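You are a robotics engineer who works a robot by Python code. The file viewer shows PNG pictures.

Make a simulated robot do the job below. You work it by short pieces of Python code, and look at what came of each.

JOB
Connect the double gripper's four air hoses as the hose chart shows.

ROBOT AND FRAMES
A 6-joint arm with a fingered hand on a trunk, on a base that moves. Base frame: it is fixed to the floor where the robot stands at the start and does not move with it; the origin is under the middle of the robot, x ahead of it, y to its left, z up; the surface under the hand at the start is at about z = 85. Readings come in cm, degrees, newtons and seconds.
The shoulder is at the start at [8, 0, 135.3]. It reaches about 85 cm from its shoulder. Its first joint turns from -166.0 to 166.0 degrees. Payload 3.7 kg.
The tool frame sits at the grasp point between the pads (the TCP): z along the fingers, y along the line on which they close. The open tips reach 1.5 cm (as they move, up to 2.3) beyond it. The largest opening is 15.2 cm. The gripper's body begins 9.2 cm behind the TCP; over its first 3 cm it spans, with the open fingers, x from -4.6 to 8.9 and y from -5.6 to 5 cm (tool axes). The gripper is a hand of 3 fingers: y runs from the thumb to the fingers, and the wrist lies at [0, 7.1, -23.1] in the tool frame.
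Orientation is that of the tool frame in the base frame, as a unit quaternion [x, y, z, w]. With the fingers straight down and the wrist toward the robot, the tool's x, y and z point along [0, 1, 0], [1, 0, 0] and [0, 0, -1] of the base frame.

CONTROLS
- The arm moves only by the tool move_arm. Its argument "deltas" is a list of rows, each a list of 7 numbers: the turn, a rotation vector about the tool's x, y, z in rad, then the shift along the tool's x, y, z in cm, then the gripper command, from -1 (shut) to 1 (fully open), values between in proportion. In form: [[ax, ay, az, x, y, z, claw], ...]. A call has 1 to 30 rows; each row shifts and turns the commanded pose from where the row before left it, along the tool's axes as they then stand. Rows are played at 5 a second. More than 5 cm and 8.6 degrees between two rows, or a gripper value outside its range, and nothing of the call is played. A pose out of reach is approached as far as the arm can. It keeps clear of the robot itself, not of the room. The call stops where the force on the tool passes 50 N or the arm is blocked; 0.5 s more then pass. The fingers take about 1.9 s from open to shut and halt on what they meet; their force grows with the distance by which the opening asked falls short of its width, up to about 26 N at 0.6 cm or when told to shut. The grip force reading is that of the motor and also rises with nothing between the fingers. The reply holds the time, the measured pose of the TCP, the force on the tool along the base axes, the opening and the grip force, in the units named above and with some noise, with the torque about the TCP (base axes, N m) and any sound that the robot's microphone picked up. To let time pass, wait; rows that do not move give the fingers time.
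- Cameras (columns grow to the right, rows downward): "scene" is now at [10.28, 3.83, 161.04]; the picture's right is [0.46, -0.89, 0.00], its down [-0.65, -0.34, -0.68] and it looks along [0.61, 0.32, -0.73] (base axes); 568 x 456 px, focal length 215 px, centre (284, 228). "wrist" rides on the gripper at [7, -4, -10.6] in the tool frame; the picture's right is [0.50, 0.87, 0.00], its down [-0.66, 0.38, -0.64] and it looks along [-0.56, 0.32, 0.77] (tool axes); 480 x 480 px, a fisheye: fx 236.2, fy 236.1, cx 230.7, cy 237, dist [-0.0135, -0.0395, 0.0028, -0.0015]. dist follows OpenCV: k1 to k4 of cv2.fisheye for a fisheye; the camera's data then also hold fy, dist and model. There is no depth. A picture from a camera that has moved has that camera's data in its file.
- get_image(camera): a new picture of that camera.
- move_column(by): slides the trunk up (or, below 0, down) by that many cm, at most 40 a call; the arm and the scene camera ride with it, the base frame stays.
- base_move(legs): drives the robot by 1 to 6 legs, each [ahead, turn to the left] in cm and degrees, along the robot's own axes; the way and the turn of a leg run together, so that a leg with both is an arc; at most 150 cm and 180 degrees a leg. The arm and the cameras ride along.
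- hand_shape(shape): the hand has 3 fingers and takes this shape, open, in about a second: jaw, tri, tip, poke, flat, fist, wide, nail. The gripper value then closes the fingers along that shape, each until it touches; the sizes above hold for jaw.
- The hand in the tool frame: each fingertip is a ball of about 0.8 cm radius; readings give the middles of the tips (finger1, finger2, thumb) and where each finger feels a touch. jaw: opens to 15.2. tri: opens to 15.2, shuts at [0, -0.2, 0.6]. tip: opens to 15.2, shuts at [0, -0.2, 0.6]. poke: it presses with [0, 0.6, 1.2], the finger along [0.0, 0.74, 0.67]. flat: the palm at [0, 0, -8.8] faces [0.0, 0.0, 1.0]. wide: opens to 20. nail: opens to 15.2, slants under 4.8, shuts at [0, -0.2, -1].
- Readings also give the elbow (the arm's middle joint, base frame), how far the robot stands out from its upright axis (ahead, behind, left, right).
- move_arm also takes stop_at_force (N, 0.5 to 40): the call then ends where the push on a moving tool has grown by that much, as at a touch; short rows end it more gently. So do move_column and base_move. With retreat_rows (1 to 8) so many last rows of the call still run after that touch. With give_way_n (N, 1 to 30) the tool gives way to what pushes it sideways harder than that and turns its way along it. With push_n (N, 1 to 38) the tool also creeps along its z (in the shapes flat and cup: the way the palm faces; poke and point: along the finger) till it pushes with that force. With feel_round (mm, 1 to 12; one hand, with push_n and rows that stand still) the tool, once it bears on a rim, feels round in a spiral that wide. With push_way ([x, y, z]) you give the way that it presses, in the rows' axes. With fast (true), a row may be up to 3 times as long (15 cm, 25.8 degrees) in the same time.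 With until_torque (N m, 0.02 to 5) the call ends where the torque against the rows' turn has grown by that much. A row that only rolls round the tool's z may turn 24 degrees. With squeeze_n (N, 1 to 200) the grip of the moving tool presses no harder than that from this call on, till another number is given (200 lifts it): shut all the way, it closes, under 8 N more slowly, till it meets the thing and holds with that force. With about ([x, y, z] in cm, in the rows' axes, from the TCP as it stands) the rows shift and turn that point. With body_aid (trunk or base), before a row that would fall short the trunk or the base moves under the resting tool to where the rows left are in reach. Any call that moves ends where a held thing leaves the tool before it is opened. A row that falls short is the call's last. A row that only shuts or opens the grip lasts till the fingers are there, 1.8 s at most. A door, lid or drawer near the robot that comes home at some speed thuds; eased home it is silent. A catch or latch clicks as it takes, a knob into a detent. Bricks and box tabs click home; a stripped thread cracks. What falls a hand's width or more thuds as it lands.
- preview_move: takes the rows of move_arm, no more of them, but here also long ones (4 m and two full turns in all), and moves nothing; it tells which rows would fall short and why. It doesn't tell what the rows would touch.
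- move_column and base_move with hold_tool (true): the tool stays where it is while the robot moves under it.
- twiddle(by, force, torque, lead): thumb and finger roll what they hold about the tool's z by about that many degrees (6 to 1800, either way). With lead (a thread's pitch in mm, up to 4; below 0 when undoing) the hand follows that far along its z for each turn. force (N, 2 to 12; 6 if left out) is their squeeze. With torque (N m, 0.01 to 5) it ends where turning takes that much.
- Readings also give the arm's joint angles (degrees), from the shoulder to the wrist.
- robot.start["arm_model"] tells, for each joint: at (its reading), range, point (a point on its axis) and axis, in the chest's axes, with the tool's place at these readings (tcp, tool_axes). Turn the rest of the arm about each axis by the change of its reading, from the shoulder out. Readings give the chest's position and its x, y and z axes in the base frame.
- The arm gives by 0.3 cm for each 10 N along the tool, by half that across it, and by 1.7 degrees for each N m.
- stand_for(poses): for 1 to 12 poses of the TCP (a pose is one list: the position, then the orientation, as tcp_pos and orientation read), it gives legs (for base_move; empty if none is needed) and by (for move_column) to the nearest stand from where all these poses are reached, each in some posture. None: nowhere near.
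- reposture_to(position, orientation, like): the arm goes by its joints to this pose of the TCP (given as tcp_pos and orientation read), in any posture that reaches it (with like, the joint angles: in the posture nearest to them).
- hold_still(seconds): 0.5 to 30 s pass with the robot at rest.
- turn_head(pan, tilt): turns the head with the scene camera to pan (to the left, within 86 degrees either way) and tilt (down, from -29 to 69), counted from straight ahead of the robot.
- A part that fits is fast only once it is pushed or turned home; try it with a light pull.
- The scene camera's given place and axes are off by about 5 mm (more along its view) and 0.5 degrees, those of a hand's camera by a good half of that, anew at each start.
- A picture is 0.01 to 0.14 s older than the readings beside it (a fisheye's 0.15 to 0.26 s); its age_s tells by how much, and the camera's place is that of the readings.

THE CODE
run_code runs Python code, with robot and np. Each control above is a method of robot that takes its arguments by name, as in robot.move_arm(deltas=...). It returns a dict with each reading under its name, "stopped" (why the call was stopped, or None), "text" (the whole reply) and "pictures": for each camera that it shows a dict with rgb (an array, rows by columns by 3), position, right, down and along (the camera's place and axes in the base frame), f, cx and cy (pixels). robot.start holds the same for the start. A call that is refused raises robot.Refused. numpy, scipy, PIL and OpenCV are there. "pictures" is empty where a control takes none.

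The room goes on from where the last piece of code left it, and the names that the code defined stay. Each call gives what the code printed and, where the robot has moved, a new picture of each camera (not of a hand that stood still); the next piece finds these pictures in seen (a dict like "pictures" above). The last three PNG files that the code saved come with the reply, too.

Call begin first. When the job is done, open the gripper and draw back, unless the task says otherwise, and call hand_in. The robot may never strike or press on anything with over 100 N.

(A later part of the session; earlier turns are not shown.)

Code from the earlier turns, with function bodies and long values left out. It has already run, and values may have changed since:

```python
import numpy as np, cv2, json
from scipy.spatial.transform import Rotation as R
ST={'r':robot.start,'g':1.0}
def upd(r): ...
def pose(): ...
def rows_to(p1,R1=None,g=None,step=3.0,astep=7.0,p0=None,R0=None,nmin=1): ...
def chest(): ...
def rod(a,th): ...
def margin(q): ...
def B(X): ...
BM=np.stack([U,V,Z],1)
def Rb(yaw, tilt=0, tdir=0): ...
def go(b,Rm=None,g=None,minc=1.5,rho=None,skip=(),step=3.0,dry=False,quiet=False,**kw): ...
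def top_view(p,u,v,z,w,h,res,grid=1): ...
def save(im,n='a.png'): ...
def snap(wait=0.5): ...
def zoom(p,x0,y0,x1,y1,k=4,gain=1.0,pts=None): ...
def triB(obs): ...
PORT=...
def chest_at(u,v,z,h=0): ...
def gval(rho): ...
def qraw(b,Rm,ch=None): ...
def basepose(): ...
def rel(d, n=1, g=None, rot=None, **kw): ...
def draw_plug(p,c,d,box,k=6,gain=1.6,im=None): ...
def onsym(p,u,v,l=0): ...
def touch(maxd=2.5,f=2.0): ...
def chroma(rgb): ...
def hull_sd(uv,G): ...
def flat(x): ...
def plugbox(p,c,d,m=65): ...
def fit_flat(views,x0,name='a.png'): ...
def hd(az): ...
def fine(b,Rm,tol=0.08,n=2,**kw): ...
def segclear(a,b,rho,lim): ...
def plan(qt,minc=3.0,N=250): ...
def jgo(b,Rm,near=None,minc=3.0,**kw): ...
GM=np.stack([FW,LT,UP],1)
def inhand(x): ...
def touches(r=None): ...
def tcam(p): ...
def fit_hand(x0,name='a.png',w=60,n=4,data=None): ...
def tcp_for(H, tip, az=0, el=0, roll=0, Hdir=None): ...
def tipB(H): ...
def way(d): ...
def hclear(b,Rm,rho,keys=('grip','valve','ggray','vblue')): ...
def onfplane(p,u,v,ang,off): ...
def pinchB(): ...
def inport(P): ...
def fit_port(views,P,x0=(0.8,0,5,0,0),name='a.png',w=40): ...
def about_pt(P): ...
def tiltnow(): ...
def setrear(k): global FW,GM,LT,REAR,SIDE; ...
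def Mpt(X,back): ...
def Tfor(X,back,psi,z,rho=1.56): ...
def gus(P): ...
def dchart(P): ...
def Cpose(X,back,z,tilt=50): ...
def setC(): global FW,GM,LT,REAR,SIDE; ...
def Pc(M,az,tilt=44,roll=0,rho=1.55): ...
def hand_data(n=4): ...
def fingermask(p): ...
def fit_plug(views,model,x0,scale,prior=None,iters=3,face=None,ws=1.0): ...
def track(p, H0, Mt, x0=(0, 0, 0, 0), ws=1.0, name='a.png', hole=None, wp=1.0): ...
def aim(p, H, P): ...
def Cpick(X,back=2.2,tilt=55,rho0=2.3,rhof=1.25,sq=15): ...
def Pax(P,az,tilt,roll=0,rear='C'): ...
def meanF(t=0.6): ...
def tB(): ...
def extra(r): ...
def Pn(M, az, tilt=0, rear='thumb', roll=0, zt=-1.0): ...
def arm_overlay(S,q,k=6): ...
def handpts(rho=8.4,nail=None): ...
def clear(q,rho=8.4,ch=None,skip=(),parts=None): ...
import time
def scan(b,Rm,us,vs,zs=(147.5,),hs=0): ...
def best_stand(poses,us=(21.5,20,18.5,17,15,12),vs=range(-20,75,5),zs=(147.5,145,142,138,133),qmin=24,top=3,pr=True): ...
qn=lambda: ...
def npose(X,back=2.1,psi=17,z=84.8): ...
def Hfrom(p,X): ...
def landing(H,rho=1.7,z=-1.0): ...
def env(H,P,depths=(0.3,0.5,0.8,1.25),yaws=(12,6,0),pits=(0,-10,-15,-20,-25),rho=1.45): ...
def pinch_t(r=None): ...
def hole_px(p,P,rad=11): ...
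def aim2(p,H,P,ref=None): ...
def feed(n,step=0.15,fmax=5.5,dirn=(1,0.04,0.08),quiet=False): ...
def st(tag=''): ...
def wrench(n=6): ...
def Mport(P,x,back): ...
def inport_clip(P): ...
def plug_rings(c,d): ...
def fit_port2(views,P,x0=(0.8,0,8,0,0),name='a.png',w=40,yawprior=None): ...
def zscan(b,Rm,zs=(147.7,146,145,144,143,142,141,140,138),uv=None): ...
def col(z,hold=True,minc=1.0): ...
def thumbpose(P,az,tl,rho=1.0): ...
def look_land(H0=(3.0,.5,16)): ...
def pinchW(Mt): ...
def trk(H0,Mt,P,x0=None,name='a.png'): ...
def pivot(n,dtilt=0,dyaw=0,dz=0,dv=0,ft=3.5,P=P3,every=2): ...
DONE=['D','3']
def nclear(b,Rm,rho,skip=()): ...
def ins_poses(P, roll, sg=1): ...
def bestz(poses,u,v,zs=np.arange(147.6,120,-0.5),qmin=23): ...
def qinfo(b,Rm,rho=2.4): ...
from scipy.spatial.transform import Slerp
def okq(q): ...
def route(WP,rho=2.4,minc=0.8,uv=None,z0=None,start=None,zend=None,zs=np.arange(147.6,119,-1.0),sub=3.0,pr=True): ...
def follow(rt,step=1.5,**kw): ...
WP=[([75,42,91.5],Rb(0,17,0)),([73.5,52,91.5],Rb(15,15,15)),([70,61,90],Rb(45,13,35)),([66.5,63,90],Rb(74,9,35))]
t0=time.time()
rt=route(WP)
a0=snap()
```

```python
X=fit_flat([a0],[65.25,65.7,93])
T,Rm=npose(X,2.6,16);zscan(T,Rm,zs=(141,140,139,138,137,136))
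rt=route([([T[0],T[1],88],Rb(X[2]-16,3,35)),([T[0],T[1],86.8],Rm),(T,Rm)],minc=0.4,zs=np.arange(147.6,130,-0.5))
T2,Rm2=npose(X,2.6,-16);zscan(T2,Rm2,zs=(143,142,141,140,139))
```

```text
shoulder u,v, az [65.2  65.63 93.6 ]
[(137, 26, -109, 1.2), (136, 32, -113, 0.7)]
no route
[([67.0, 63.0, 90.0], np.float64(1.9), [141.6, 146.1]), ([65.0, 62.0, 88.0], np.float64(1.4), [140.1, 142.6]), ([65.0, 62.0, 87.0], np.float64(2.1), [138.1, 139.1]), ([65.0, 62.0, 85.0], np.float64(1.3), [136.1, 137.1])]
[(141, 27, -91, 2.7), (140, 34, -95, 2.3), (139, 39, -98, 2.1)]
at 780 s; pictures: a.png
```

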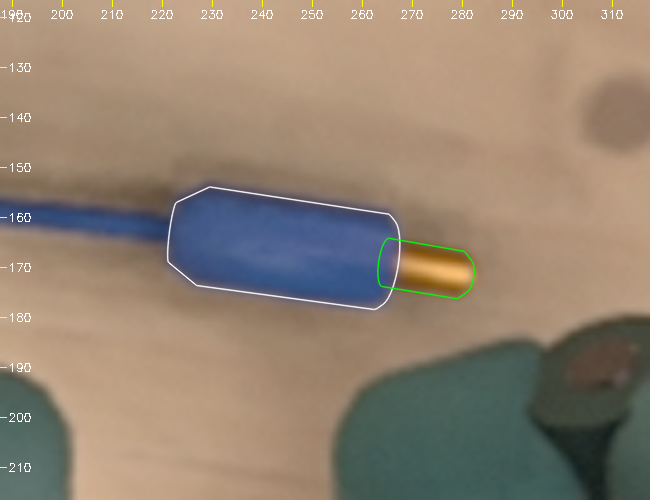

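```python
col(141.8)
go([T[0],T[1],89.5],Rm,minc=0.5,rho=2.4,step=1.0);fine(np.array([T[0],T[1],89.5]),Rm)
a1=snap();X=fit_flat([a0,a1],X);T,Rm=npose(X,2.6,16);fine(np.array([T[0],T[1],89.5]),Rm)
col(chest()[0][2]-4.1,hold=False,minc=0.3)
fine(np.array([T[0],T[1],85.3]),Rm);st()
r=rel([0,0,-0.7],7,stop_at_force=2);st();print(chest()[0][2],r['joint angles'],clear(qn(),2.4)[:3])
H=look_land((3.2,.7,16))
```

```text
column 141.7 clear 1.9 None [66.67 63.11 90.17] [-43.7, 41.0, 0.0, 46.9, -22.3, -113.3, -33.3]
clear ('chart', (1.5, 'cam', 9)) q [ -44.   50.    0.   27.  -23. -109.  -36.]
at [64.96 62.25 89.68] F [-0.47 -0.34 -0.1 ] open 3.18
shoulder u,v, az [65.2  65.64 94.42]
column 137.86 clear 0.5 None [65.09 62.43 85.46] [-44.3, 49.5, 0.0, 26.3, -23.3, -108.6, -36.4]
 F [ 0.   0.1 -0.4] tcp [65.23 62.27 85.37] g 0.1 [None, None, None] [-0.05 -2.47 -0.96] []
 F [ 0.4 -0.1  1.1] tcp [65.17 62.17 84.73] g 0.0 [None, [-2.0, 1.2, -0.2], None] [-0.05 -2.63 -0.95] []
137.6 [-43.8, 52.9, 0.0, 17.8, -22.4, -104.3, -34.5] [(0.1, 'table', 'tip'), (1.3, 'foot', 'tip'), (1.9, 'chart', 'fore')]
[ 3.38  0.71  0.84 15.36  0.  ] [[2.24, 1.41], [3.02, 1.45], [5.09, 0.68]]
at 792 s; pictures: scene, wrist, a.png
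```

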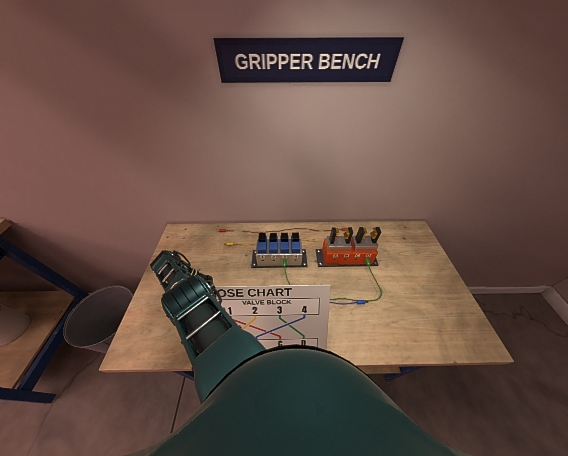

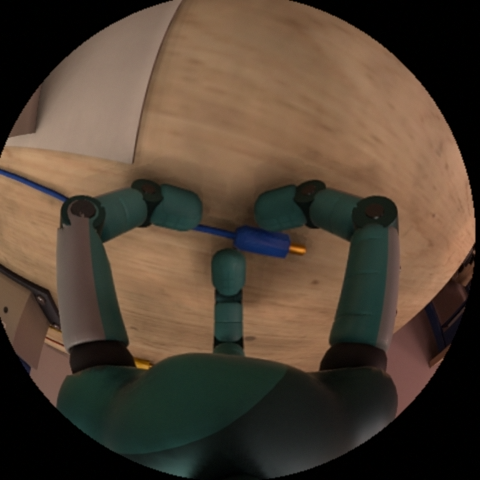

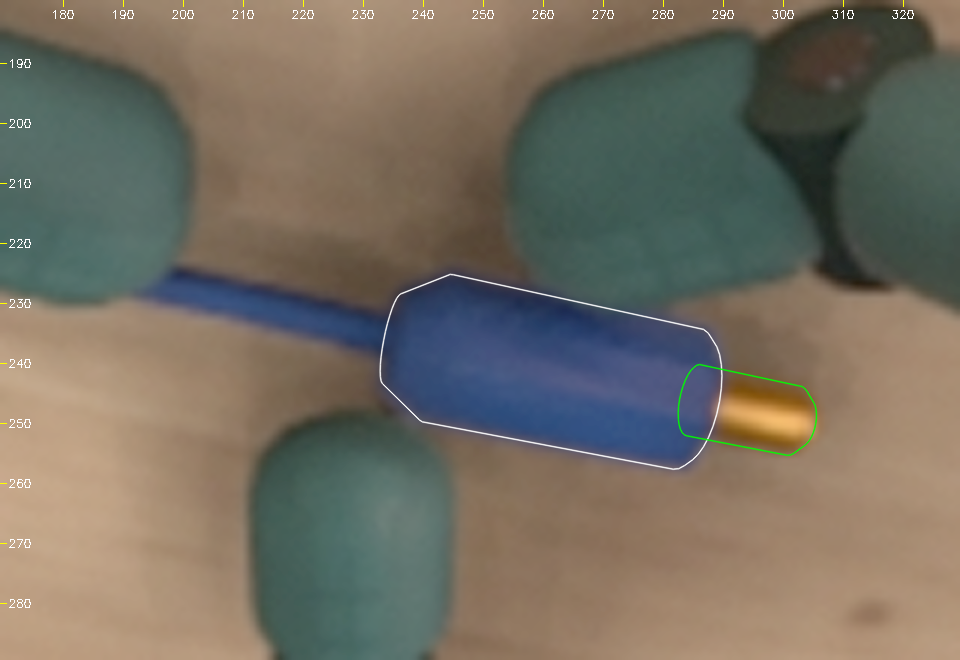

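```python
def hvec(f,l): return B(pose()[1].apply(GM@np.array([f,l,0])))*[1,1,0]
def land_adjust(H,tf=3.2,tl=0.68,n=2):
    for i in range(n):
        e=np.array([H[0]-tf,H[1]-tl])
        if abs(e[0])<0.08 and abs(e[1])<0.2: break
        rel([0,0,0.3],1);rel(hvec(*e),2);rel([0,0,-0.5],5,stop_at_force=1.5);st();H=look_land((tf,tl,H[3]))
    return H
rel([0,0,0.9],2);col(chest()[0][2]-0.6,hold=False,minc=0.2)
rel(hvec(0.18,0.03),2);rel([0,0,-0.6],6,stop_at_force=1.5);st();H=look_land((3.2,.7,16));print(ST['r']['joint angles'])
H=land_adjust(H)
```

```text
column 137.03 clear 0.2 None [65.23 62.2  84.99] [-43.8, 49.1, 0.0, 28.3, -23.3, -110.4, -37.2]
 F [0.2 0.  1.4] tcp [65.16 62.29 84.79] g 0.0 [[2.0, 1.1, -0.2], [-2.1, 1.3, -0.2], None] [-0.05 -2.63 -0.95] []
[ 3.28  0.63  0.84 15.52  0.  ] [[2.11, 1.47], [2.9, 1.39], [4.97, 0.74]]
[-44.0, 50.6, 0.0, 24.4, -22.8, -108.2, -36.1]
at 797 s; pictures: scene, wrist, a.png
```

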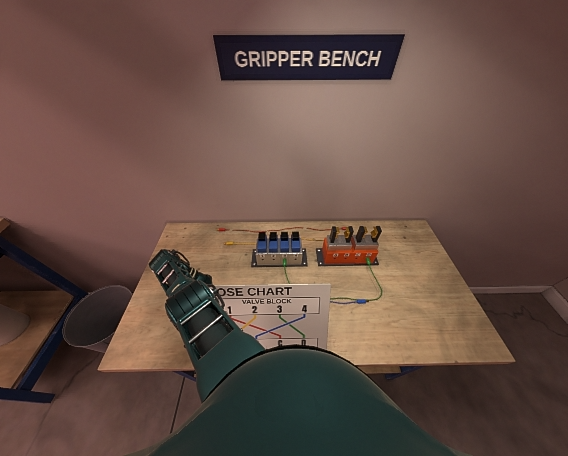

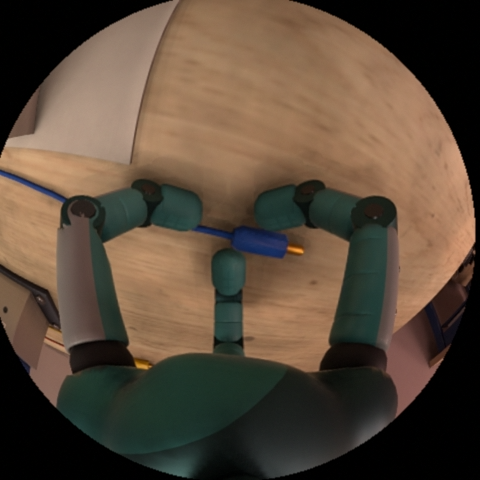

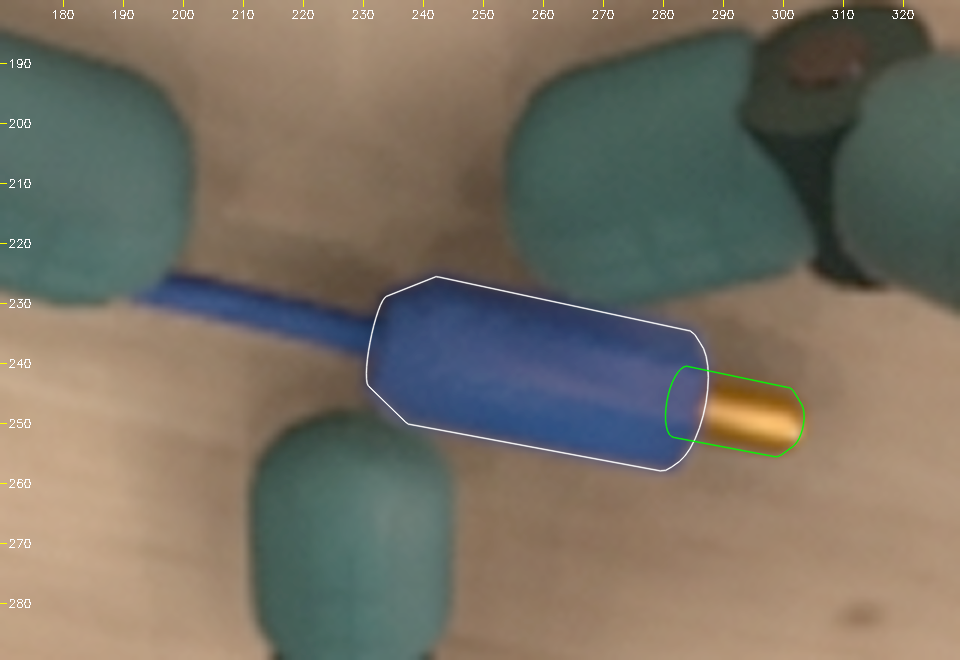

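```python
def nclose():
    rel([0,0,0],5,g=gval(1.45),squeeze_n=5,push_n=1.5);st();st();print(ST['r']['fingertips'])
nclose()
col(chest()[0][2]+1.5,hold=False,minc=-1);st()
H=fit_hand([3.3,0.7,0.84,17,0]);Mt=pinch_t();print(np.array(landing(H,1.6)).tolist())
P4=np.array(PORT['4'])
b,Rm=tcp_for(H,P4+[-1.5,0,0],roll=12,Hdir=(9,-14));print(b)
IP=ins_poses(P4,12,1);print(bestz(IP,*basepose()[:2],zs=np.arange(147.6,140,-0.2)))
```

```text
F [ 0.1 -0.6  1.8] tcp [65.08 62.34 84.81] g 4.6 [[0.9, 0.9, -0.9], [-0.9, 0.8, -0.8], None] [-0.03 -1.52 -1.1 ] []
 F [-0.2 -0.5  2.6] tcp [65.08 62.34 84.81] g 4.9 [[0.8, 0.9, -0.9], [-1.0, 0.8, -0.8], None] [-0.03 -1.52 -1.1 ] []
[[1.27, 0.81, -0.96], [-1.32, 0.76, -1.01], [-0.03, -1.52, -1.1]]
column 138.39 clear -0.2 None [65.01 62.37 86.18] [-44.0, 49.6, 0.0, 26.7, -23.0, -109.4, -36.6]
 F [-0.3  0.  -0.1] tcp [64.99 62.35 86.2 ] g 0.1 [[0.8, 1.0, -0.9], [-0.7, 0.8, -0.9], None] [ 0.04 -1.45 -0.87] []
shoulder f,l,u, yaw, pitch [ 3.24  0.49  0.86 11.08 -0.29] | contacts behind shoulder [2.22 2.64] off axis [ 0.   -0.    0.08] tip [4.46 0.73 0.85] thumb None
[[2.22, 1.35], [2.75, 1.38], [4.84, 0.46]]
[73.57 28.8  88.15]
(146.6, 1.0, [23, 55, 50])
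at 803 s; pictures: scene, wrist, a.png
```

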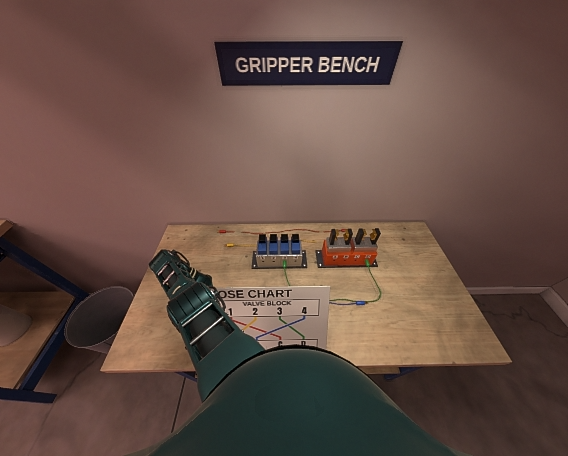

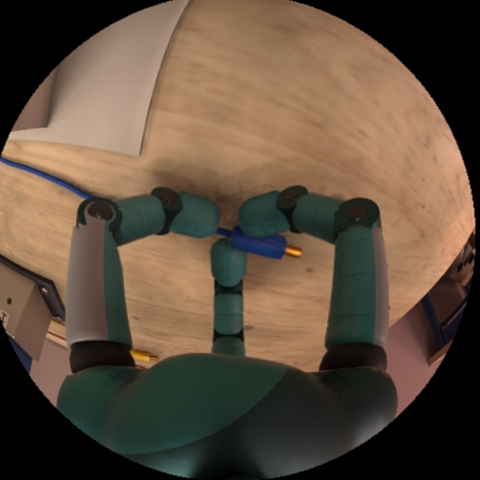

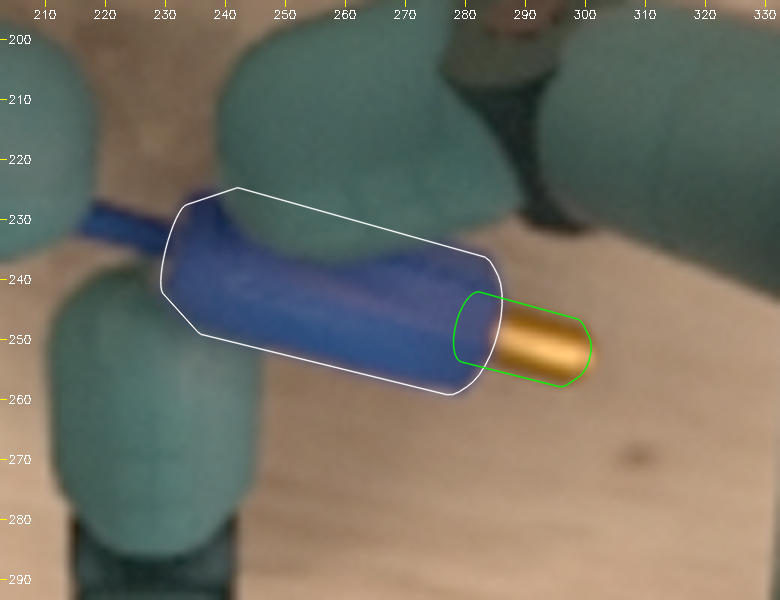

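```python
p0=B(pose()[0]);R0=pose()[1].as_matrix()
col(141.7,hold=False,minc=-1)
b,Rm=tcp_for(H,P4+[-1.8,0,0],roll=12,Hdir=(6,-14))
WP=[([66.5,63,90],Rb(74,9,35)),([70,61,90],Rb(45,13,35)),([73.5,52,91.5],Rb(15,15,15)),([74.5,42,92.3],Rb(0,17,0)),([74,29,92.3],rod(BM@hd(0),np.radians(8))@Rb(-5,17,0)),(b,Rm)]
rt=route(WP,rho=1.55,zend=146.4,zs=np.arange(147.6,135,-0.5))
```

```text
column 141.64 clear 1.5 None [65.1  62.19 89.54] [-44.0, 49.6, 0.0, 26.7, -23.0, -109.3, -36.6]
route ok; trunk [(2, 144.6), (5, 146.4), (6, 147.6), (18, 146.4)] min arm room 1.3 hand room (2.33, 'valve') (0.76, '3')
at 804 s; pictures: scene, wrist
```

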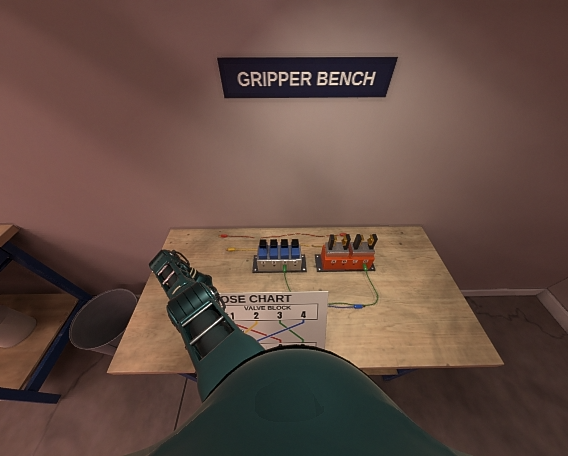

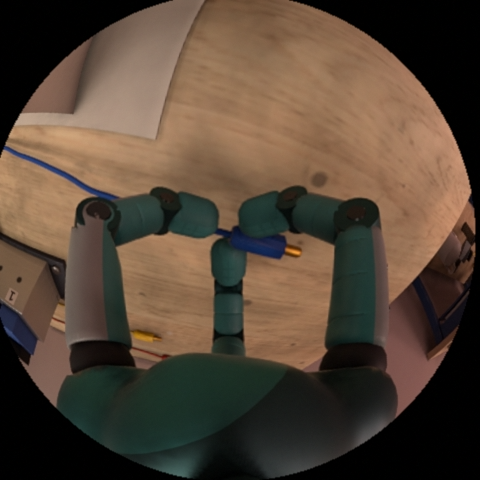

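```python
WP=[([66.5,63,90],Rb(74,9,35)),([70,61,90],Rb(45,13,35)),([73.2,52,91.5],Rb(15,15,15)),([73.8,42,92.0],Rb(0,17,0)),([73.7,29,92.0],rod(BM@hd(0),np.radians(8))@Rb(-5,17,0)),(b,Rm)]
rt=route(WP,rho=1.55,zend=146.4,zs=np.arange(147.6,135,-0.5))
follow(rt,step=1.2);st()
a=snap();H1=track(a,H,Mt,hole=P4);off=aim2(a,H1,P4)
```

```text
route ok; trunk [(2, 144.6), (5, 146.4), (6, 147.6), (18, 146.4)] min arm room 1.3 hand room (2.57, 'valve') (0.76, '3')
column 144.68 clear 2.2 None [67.62 62.27 89.94] [-41.2, 45.4, 0.0, 31.2, -16.6, -103.3, -22.6]
column 146.35 clear 4.3 None [70.84 58.85 90.4 ] [-32.8, 48.4, 0.0, 22.4, -3.7, -97.1, -4.6]
column 147.75 clear 4.0 None [71.55 56.43 90.86] [-29.9, 45.9, 0.0, 25.7, -1.6, -97.5, -0.3]
column 146.65 clear 2.3 None [73.62 28.97 89.87] [9.8, 32.3, 0.0, 52.1, 7.8, -110.5, -6.7]
at [73.28 28.38 88.13] [10.8, 35.9, 0.0, 40.9, 7.8, -105.1, -8.6] chest 146.66 [array([ 0.67,  0.92, -0.96]), array([-0.72,  0.83, -0.92]), None]
 F [-0.4 -0.2  0.3] tcp [73.26 28.4  88.13] g 0.2 [[0.7, 1.0, -1.0], [-0.7, 0.8, -1.0], None] [ 0.03 -1.47 -1.01] []
dyaw, dpitch, slide, rise [-0.78  0.32  0.03  0.04] H [ 3.27  0.46  0.91 10.3   0.04]
tip [77.45 28.34 90.17] dir [ 1.96 14.31] hole [79.25 28.61 90.11] (array([319.96, 252.98]), np.int64(90)) offset [ 1.8   0.27 -0.07]
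at 822 s; pictures: scene, wrist, a.png
```

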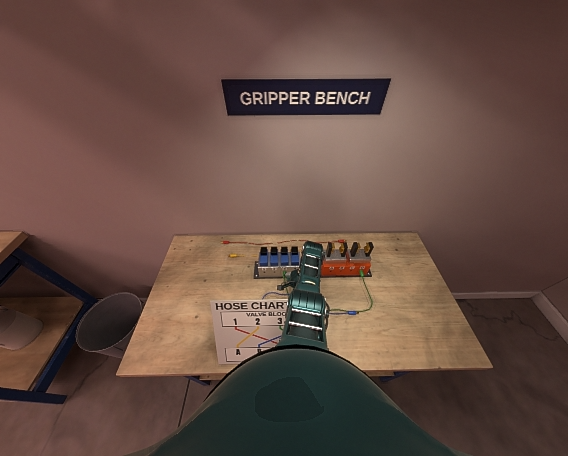

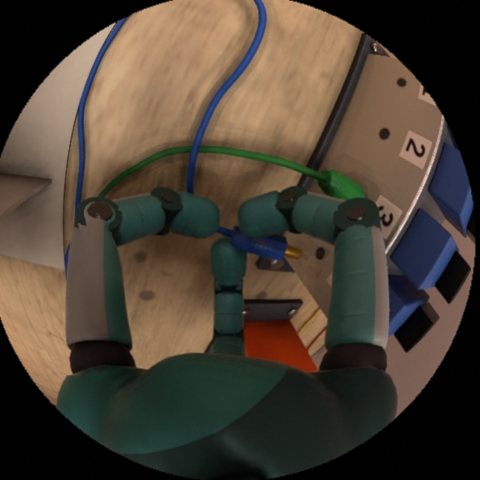

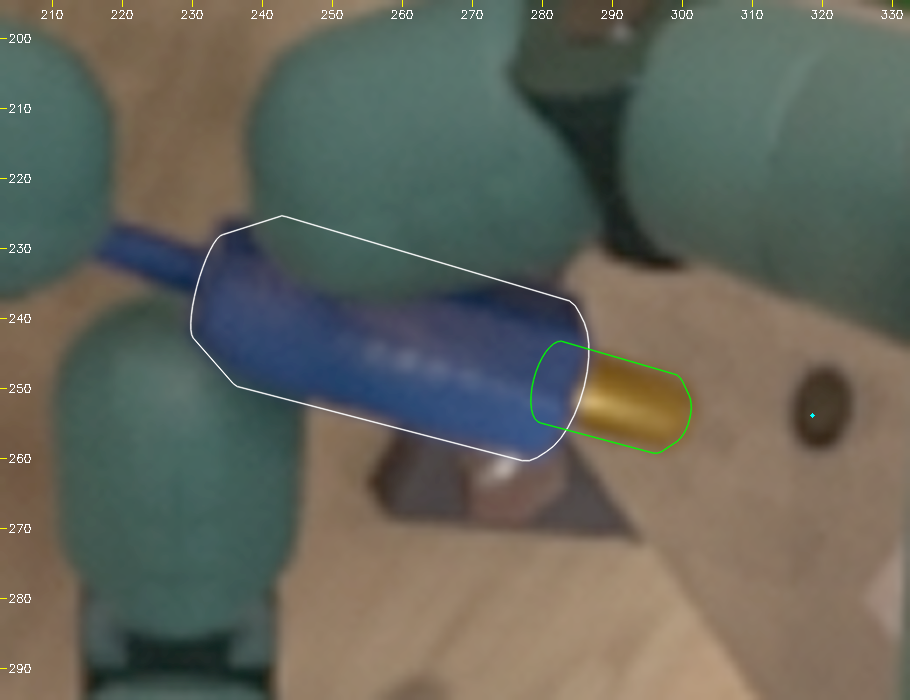

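```python
def seat(P,H,Mt):
    P=np.array(P,float)
    a=snap();H1=track(a,H,Mt,hole=P);off=aim2(a,H1,P)
    for k in range(3):
        rel(off-[0.7,0,0],4);a=snap();H1=track(a,H,Mt,hole=P);off=aim2(a,H1,P)
        if np.hypot(off[1],off[2])<0.12: break
    rel(off-[0.2,0,0],3);st()
    print(feed(7,fmax=2.5));ST['tx']=(H1[3]-H[3],H1[4]-H[4],0,0);ST['trk']=trk(H,Mt,P)
def pivot(n,dtilt=0,dyaw=0,dz=0,dv=0,ft=3.5,P=None,every=2):
    P=ST['P'] if P is None else P;F=meanF(0.5);Rr=rod(np.array([1.,0,0]),np.radians(ST.get('roll',0)))
    for i in range(n):
        du=np.clip((F[0]+ft)*0.05,-0.06,0.1)
        r=rel([du,dv,dz],1,rot=Rr@np.array([0,-dtilt,dyaw]),about=[float(x) for x in Mt]);e=extra(r);F=st(str(i)+str(e))
        if i%every==every-1 or i==n-1: ST['trk']=trk(H,Mt,P)
        if np.hypot(F[1],F[2])>3 or F[0]>-0.5 or e: print('halt');return False
    print(ST['r']['joint angles'],clear(qn(),1.55,parts=('fore',))[0],'neighbour',nclear(B(pose()[0]),pose()[1].as_matrix(),1.55));return True
ST['P']=P4;ST['roll']=12
seat(P4,H,Mt)
```

```text
dyaw, dpitch, slide, rise [-1.07 -0.1   0.03  0.04] H [ 3.28  0.45  0.9  10.01 -0.38]
tip [77.45 28.33 90.16] dir [ 1.75 13.87] hole [79.25 28.61 90.11] (array([319.92, 252.94]), np.int64(90)) offset [ 1.8   0.28 -0.05]
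dyaw, dpitch, slide, rise [ 0.7   1.33 -0.03  0.1 ] H [ 3.2   0.51  1.01 11.78  1.04]
tip [78.39 28.65 90.36] dir [ 3.13 15.56] hole [79.25 28.56 90.12] (array([306.44, 254.27]), np.int64(79)) offset [ 0.86 -0.09 -0.24]
dyaw, dpitch, slide, rise [ 0.7   0.93 -0.03  0.1 ] H [ 3.2   0.51  1.   11.79  0.65]
tip [78.48 28.57 90.14] dir [ 3.23 15.22] hole [79.25 28.58 90.12] (array([308.07, 254.76]), np.int64(86)) offset [ 0.77  0.02 -0.02]
 F [-0.2  0.2  0.1] tcp [75.08 28.64 87.97] g 0.0 [[0.7, 1.0, -1.0], [-0.7, 0.9, -1.0], None] [-0.03 -1.48 -1.01] []
0.15 F [-0.2 -0.   0.2] M [-0.01 -0.01  0.01] u 75.11 [[0.8, 0.9, -1.0], [-0.7, 0.8, -1.0], None] []
0.30 F [ 0.  -0.4  0.3] M [0.03 0.01 0.03] u 75.33 [[0.7, 0.9, -1.0], [-0.7, 0.8, -1.0], None] []
0.45 F [-0.5  0.5 -0.1] M [0.04 0.04 0.  ] u 75.28 [[0.7, 0.9, -0.9], [-0.7, 0.8, -0.9], None] []
0.60 F [-0.2  0.4 -0.2] M [ 0.02  0.01 -0.02] u 75.29 [[0.7, 1.0, -1.0], [-0.7, 0.8, -1.0], None] ['out of reach, approached as far as the arm can: row 1 (row 1: the arm is stretched; short by 0.3 cm and 0.0 degrees)']
0.75 F [-2.2 -0.2 -0.6] M [-0.01  0.   -0.01] u 75.27 [[0.7, 0.8, -1.0], [-0.7, 0.8, -1.0], None] []
0.90 F [-3.2 -0.2 -1.3] M [ 0.    0.   -0.02] u 75.41 [[0.8, 0.8, -1.0], [-0.7, 0.7, -1.0], None] []
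force
   in hand yaw 11.3 pitch -1.3 slide -0.05 rise 0.09 | depth 0.24 dv 0.15 dz 0.02 | plug yaw 3.2 pitch 13.2 | room 0.43
at 835 s; pictures: scene, wrist, a.png
```

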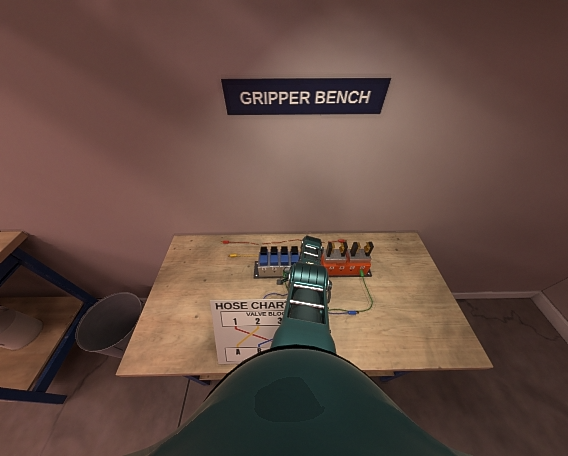

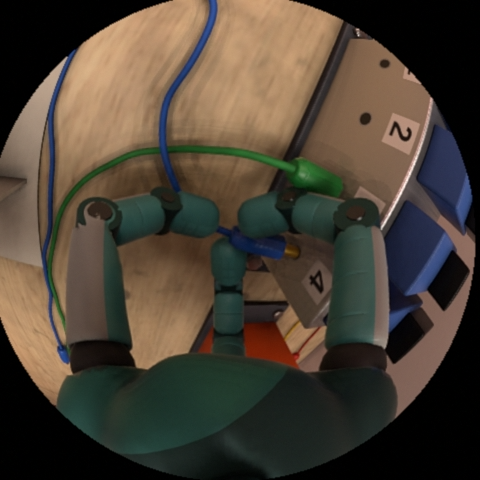

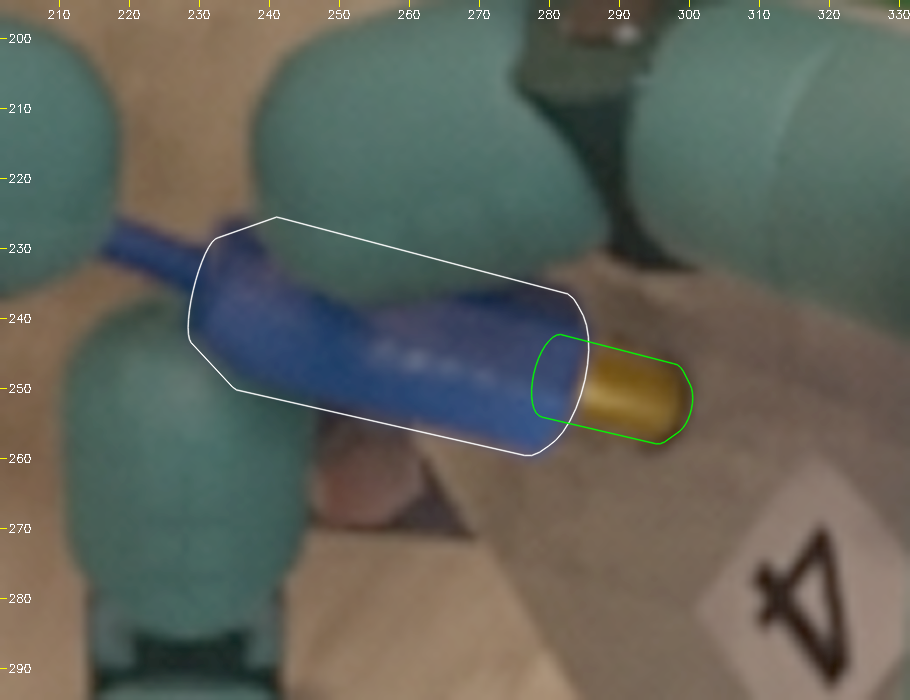

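```python
print(ST['r']['joint angles'],chest()[0][2])
pivot(7,dz=0.12,ft=3.2)
```

```text
[10.0, 47.3, 0.0, 17.5, 7.9, -93.2, -9.5] 146.43
0[] F [-4.6  0.1 -0.9] tcp [75.36 28.72 88.19] g 0.0 [[0.7, 0.8, -1.0], [-0.7, 0.7, -1.0], None] [ 0.04 -1.49 -1.04] []
1[] F [-4.4 -0.  -1.2] tcp [75.34 28.62 88.32] g 0.0 [[0.7, 1.0, -1.0], [-0.7, 0.6, -1.0], None] [ 0.04 -1.49 -1.04] []
   in hand yaw 10.4 pitch -5.1 slide -0.03 rise 0.06 | depth 0.29 dv 0.11 dz -0.07 | plug yaw 2.9 pitch 9.2 | room 0.51
2[] F [-3.3 -0.  -1. ] tcp [75.38 28.71 88.54] g 0.0 [[0.6, 0.8, -0.9], [-0.6, 0.8, -1.0], None] [ 0.04 -1.49 -1.04] []
3[] F [-2.4 -0.3 -1.4] tcp [75.37 28.62 88.5 ] g 0.1 [[0.7, 0.8, -1.0], [-0.7, 0.7, -1.0], None] [ 0.04 -1.49 -1.04] []
   in hand yaw 10.6 pitch -7.8 slide -0.07 rise 0.04 | depth 0.28 dv 0.13 dz 0.01 | plug yaw 3.5 pitch 6.8 | room 0.50
4[] F [-3.3 -0.3 -1.2] tcp [75.38 28.62 88.57] g 0.0 [[0.7, 0.9, -0.8], [-0.7, 0.8, -0.9], None] [ 0.04 -1.49 -1.04] []
5[] F [-2.4  0.  -1.6] tcp [75.47 28.69 88.7 ] g 0.1 [[0.7, 0.9, -1.0], [-0.7, 0.7, -1.0], None] [ 0.04 -1.49 -1.04] []
   in hand yaw 9.9 pitch -9.5 slide -0.04 rise -0.04 | depth 0.42 dv 0.14 dz -0.04 | plug yaw 3.2 pitch 4.9 | room 0.45
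6[] F [-1.9 -0.3 -1.5] tcp [75.49 28.63 88.93] g 0.0 [[0.7, 0.8, -1.0], [-0.6, 0.7, -1.0], None] [ 0.04 -1.49 -1.04] []
   in hand yaw 10.2 pitch -11.5 slide -0.10 rise -0.04 | depth 0.38 dv 0.18 dz 0.05 | plug yaw 3.8 pitch 3.1 | room 0.51
[10.0, 43.8, 0.0, 27.1, 8.0, -99.2, -8.6] (5.4, 'chart', 'fore') neighbour (0.41, '3', 3)
at 843 s; pictures: scene, wrist, a.png
```

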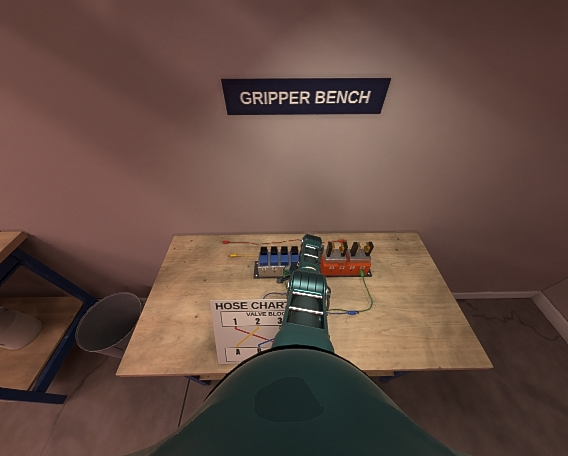

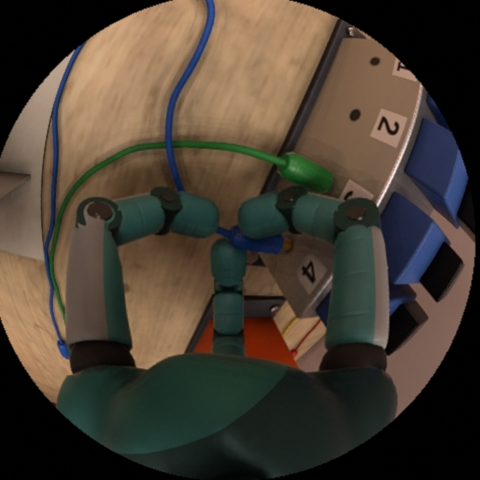

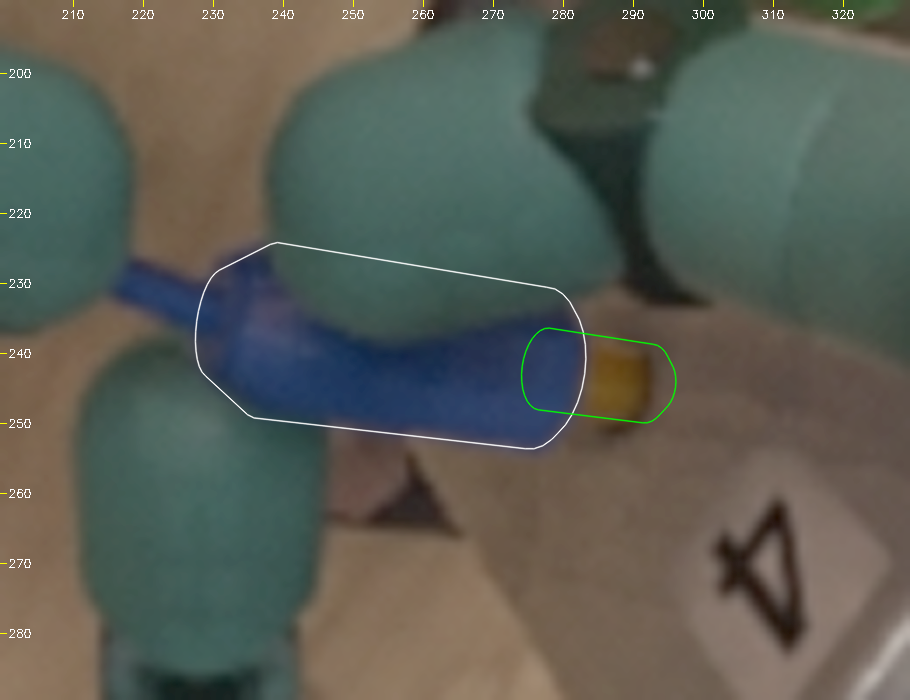

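```python
ok=pivot(3,dtilt=2.5,dz=0.05,every=3)
if ok: ok=pivot(3,dyaw=1.5,dv=0.05,every=3)
```

```text
0[] F [-0.8  0.3 -1. ] tcp [75.73 28.72 88.97] g 0.0 [[0.6, 0.8, -1.0], [-0.8, 0.6, -1.0], None] [-0.03 -1.49 -0.99] []
1[] F [-2.4  0.5 -1.1] tcp [75.72 28.71 88.96] g 0.1 [[0.6, 0.7, -0.9], [-0.8, 0.7, -1.0], None] [-0.08 -1.34 -0.86] []
2[] F [-2.8  0.3 -1.1] tcp [75.69 28.68 88.91] g 0.0 [[0.6, 0.8, -0.7], [-0.7, 0.7, -0.9], None] [ 0.01 -1.5  -0.97] []
   in hand yaw 9.9 pitch -19.9 slide -0.19 rise -0.06 | depth 0.41 dv 0.18 dz 0.08 | plug yaw 3.1 pitch 2.1 | room 0.87
[10.7, 33.2, 0.0, 48.0, 10.1, -102.3, -7.6] (2.1, 'chart', 'fore') neighbour (0.57, '3', 3)
0[] F [-3.3  0.1 -1. ] tcp [75.84 28.69 88.99] g 0.1 [[0.7, 0.8, -1.0], [-0.8, 0.7, -1.0], None] [ 0.01 -1.5  -0.97] []
1[] F [-3.  -0.4 -1.2] tcp [75.86 28.69 89.02] g 0.0 [[0.8, 0.8, -1.0], [-0.7, 0.7, -0.7], None] [ 0.01 -1.5  -0.97] []
2[] F [-3.1 -1.1 -1.4] tcp [75.88 28.69 89.02] g 0.1 [[0.8, 0.8, -1.0], [-0.7, 0.7, -0.8], None] [ 0.01 -1.5  -0.97] []
   in hand yaw 7.5 pitch -17.6 slide -0.31 rise -0.08 | depth 0.49 dv 0.28 dz 0.21 | plug yaw 5.0 pitch 4.7 | room 1.02
[10.8, 33.9, 0.0, 46.7, 8.4, -101.7, -12.4] (2.3, 'chart', 'fore') neighbour (0.57, '3', 3)
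at 852 s; pictures: scene, wrist, a.png
```

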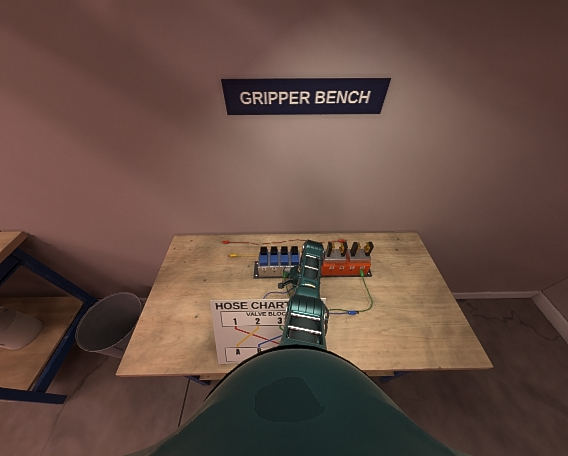

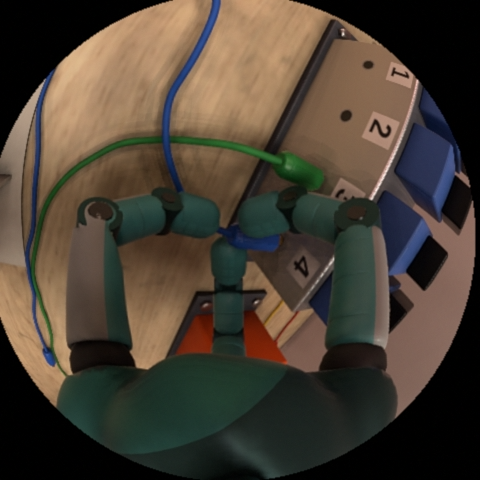

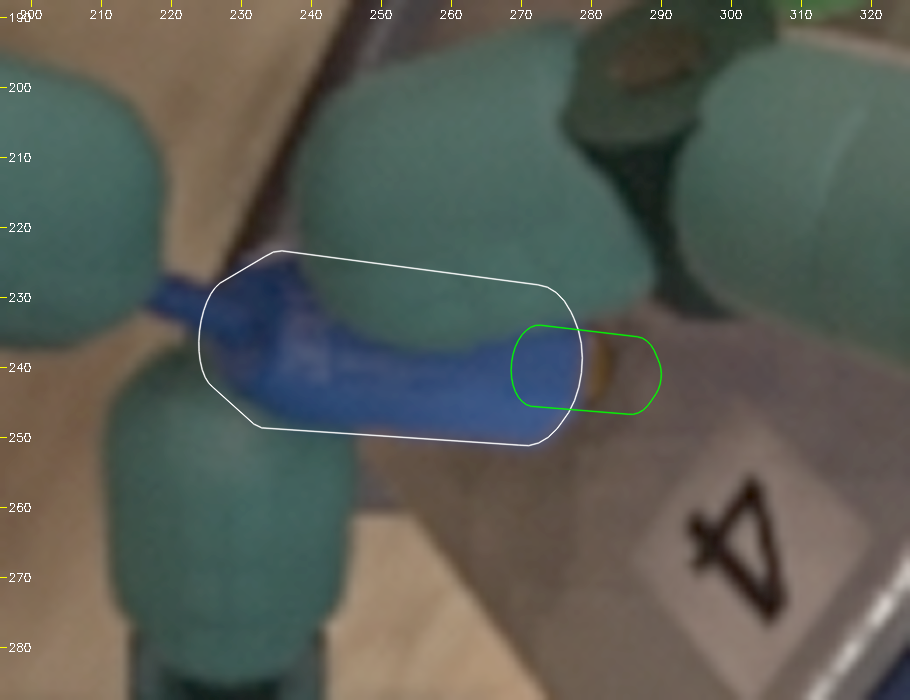

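```python
def finish(P,fmax=15.5,n=16):
    rel([0,0,0],4,g=gval(1.15),squeeze_n=12);F=st('tight')
    for i in range(n):
        d=np.array([0.13,*np.clip(0.04*F[1:]*(np.abs(F[1:])>0.8),-0.06,0.06)])
        r=rel(d,1);e=extra(r);F=meanF(0.5);e+=extra(ST['r'])
        print(i,'F',np.round(F,1),'M',np.round(B(np.array(ST['r']['moment'])),2),'tcp',np.round(B(pose()[0]),2),[None if t is None else np.round(t,1).tolist() for t in touches()],e)
        if any('snap' in x for x in e): print('SNAP');trk(H,Mt,P);return True
        if -F[0]>fmax or np.hypot(F[1],F[2])>5 or e or hclear(B(pose()[0]),pose()[1].as_matrix(),1.4)[0]<-0.1: break
    trk(H,Mt,P);return False
ok=finish(P4)
```

```text
tight F [-3.1 -0.2 -0.7] tcp [75.95 28.65 89.06] g 11.9 [[0.7, 0.7, -1.0], [-0.6, 0.7, -0.8], None] [-0.01 -0.94 -1.19] []
0 F [-4.4 -0.5 -1.2] M [ 0.02 -0.03 -0.02] tcp [75.98 28.69 89.05] [[0.6, 0.8, -0.9], [-0.6, 0.7, -0.8], None] []
1 F [-6.1  0.  -1.1] M [ 0.01 -0.02  0.03] tcp [76.04 28.84 88.81] [[0.6, 0.8, -1.0], [-0.7, 0.7, -0.9], None] []
2 F [-7.  -0.5 -0.6] M [ 0.02 -0.03 -0.05] tcp [76.02 28.69 88.91] [[0.7, 0.8, -0.8], [-0.6, 0.7, -0.8], None] []
3 F [-8.5  0.3 -0.5] M [-0.   -0.06 -0.04] tcp [76.12 28.77 88.93] [[0.7, 0.9, -0.9], [-0.6, 0.8, -0.9], None] []
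4 F [-9.6  0.2 -0.7] M [-0.03 -0.09 -0.06] tcp [76.14 28.76 88.94] [[0.7, 0.9, -0.9], [-0.6, 0.6, -0.8], None] []
5 F [-10.6  -0.3  -0.7] M [ 0.   -0.1  -0.04] tcp [76.11 28.8  88.9 ] [[0.7, 0.7, -0.9], [-0.6, 0.6, -1.0], None] []
6 F [-11.9  -0.1  -0.5] M [-0.01 -0.1   0.01] tcp [76.15 28.8  88.89] [[0.7, 0.8, -1.0], [-0.6, 0.7, -0.9], None] []
7 F [-13.5  -0.   -0.9] M [-0.03 -0.13 -0.01] tcp [76.28 28.75 88.78] [[0.7, 0.8, -0.9], [-0.5, 0.7, -0.9], None] []
8 F [-9.5  0.3 -0.1] M [-0.02 -0.1  -0.03] tcp [76.64 28.78 88.76] [[0.8, 0.8, -0.9], [-0.5, 0.7, -0.9], None] ['heard: snap']
SNAP
   in hand yaw 4.3 pitch -16.7 slide -0.22 rise -0.05 | depth 1.28 dv 0.11 dz 0.13 | plug yaw 1.8 pitch 5.3 | room 0.27
at 862 s; pictures: scene, wrist, a.png
```

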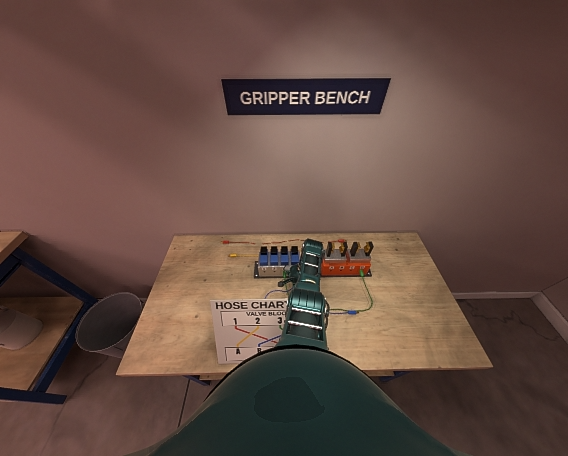

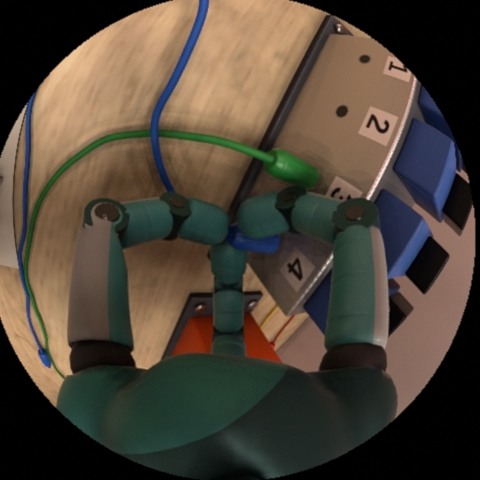

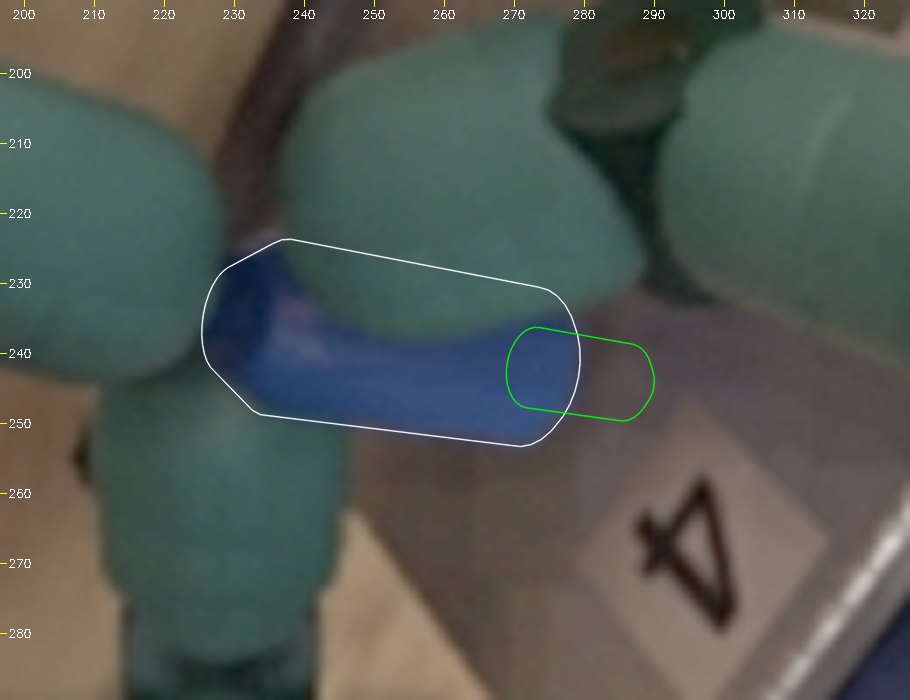

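```python
def release(k):
    for i in range(9):
        rel([-0.15,0,0],1);F=st(str(i))
        if F[0]>2 or (touches()[0] is None and touches()[1] is None): break
    rel([-0.15,0,0],1,g=gval(1.9),squeeze_n=200);rel([0,0,0],6);st('open')
    rl=np.radians(ST.get('roll',0));up=np.array([0,-np.sin(rl),np.cos(rl)])
    rel(np.array([-0.5,0,0])+0.5*up,3,stop_at_force=3);rel(np.array([-0.5,0,0])+2.3*up,6,stop_at_force=3);rel([0,0,0],3,g=gval(2.35));st('up')
    if k not in DONE: DONE.append(k)
    a=snap();save(zoom(a,130,100,350,300,4,1.6));print(ST['r']['joint angles'])
release('4')
```

```text
0 F [-8.4 -0.9  0.4] tcp [76.64 28.81 88.75] g 10.6 [[0.7, 0.7, -0.9], [-0.6, 0.7, -0.9], None] [-0.01 -0.94 -1.19] []
1 F [-7.  -0.2  0.2] tcp [76.62 28.78 88.77] g 9.3 [[0.7, 0.8, -0.8], [-0.7, 0.8, -0.9], None] [-0.01 -0.94 -1.19] []
2 F [-5.6 -0.5  1.9] tcp [76.6  28.68 88.96] g 0.0 [[0.6, 0.7, -0.8], [-0.7, 0.7, -0.8], None] [-0.01 -1.28 -1.03] []
3 F [-1.5 -0.9  1.2] tcp [76.59 28.7  88.91] g 0.0 [[0.6, 0.6, -0.9], [-0.8, 0.7, -0.8], None] [-0.01 -1.28 -1.03] []
4 F [ 2.5 -0.4  2.2] tcp [76.55 28.86 88.78] g 0.0 [[0.6, 0.6, -0.8], [-0.8, 0.7, -0.8], None] [-0.01 -1.28 -1.03] []
open F [0.2 0.1 0.2] tcp [76.19 28.65 88.86] g 0.1 [None, None, None] [ 0.04 -1.84 -0.96] []
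up F [-0.  -0.1 -0.2] tcp [75.21 28.35 91.53] g 0.2 [None, None, None] [ 0.01 -2.39 -0.97] []
[11.6, 30.4, 0.0, 58.9, 8.6, -110.0, -12.0]
at 875 s; pictures: scene, wrist, a.png
```

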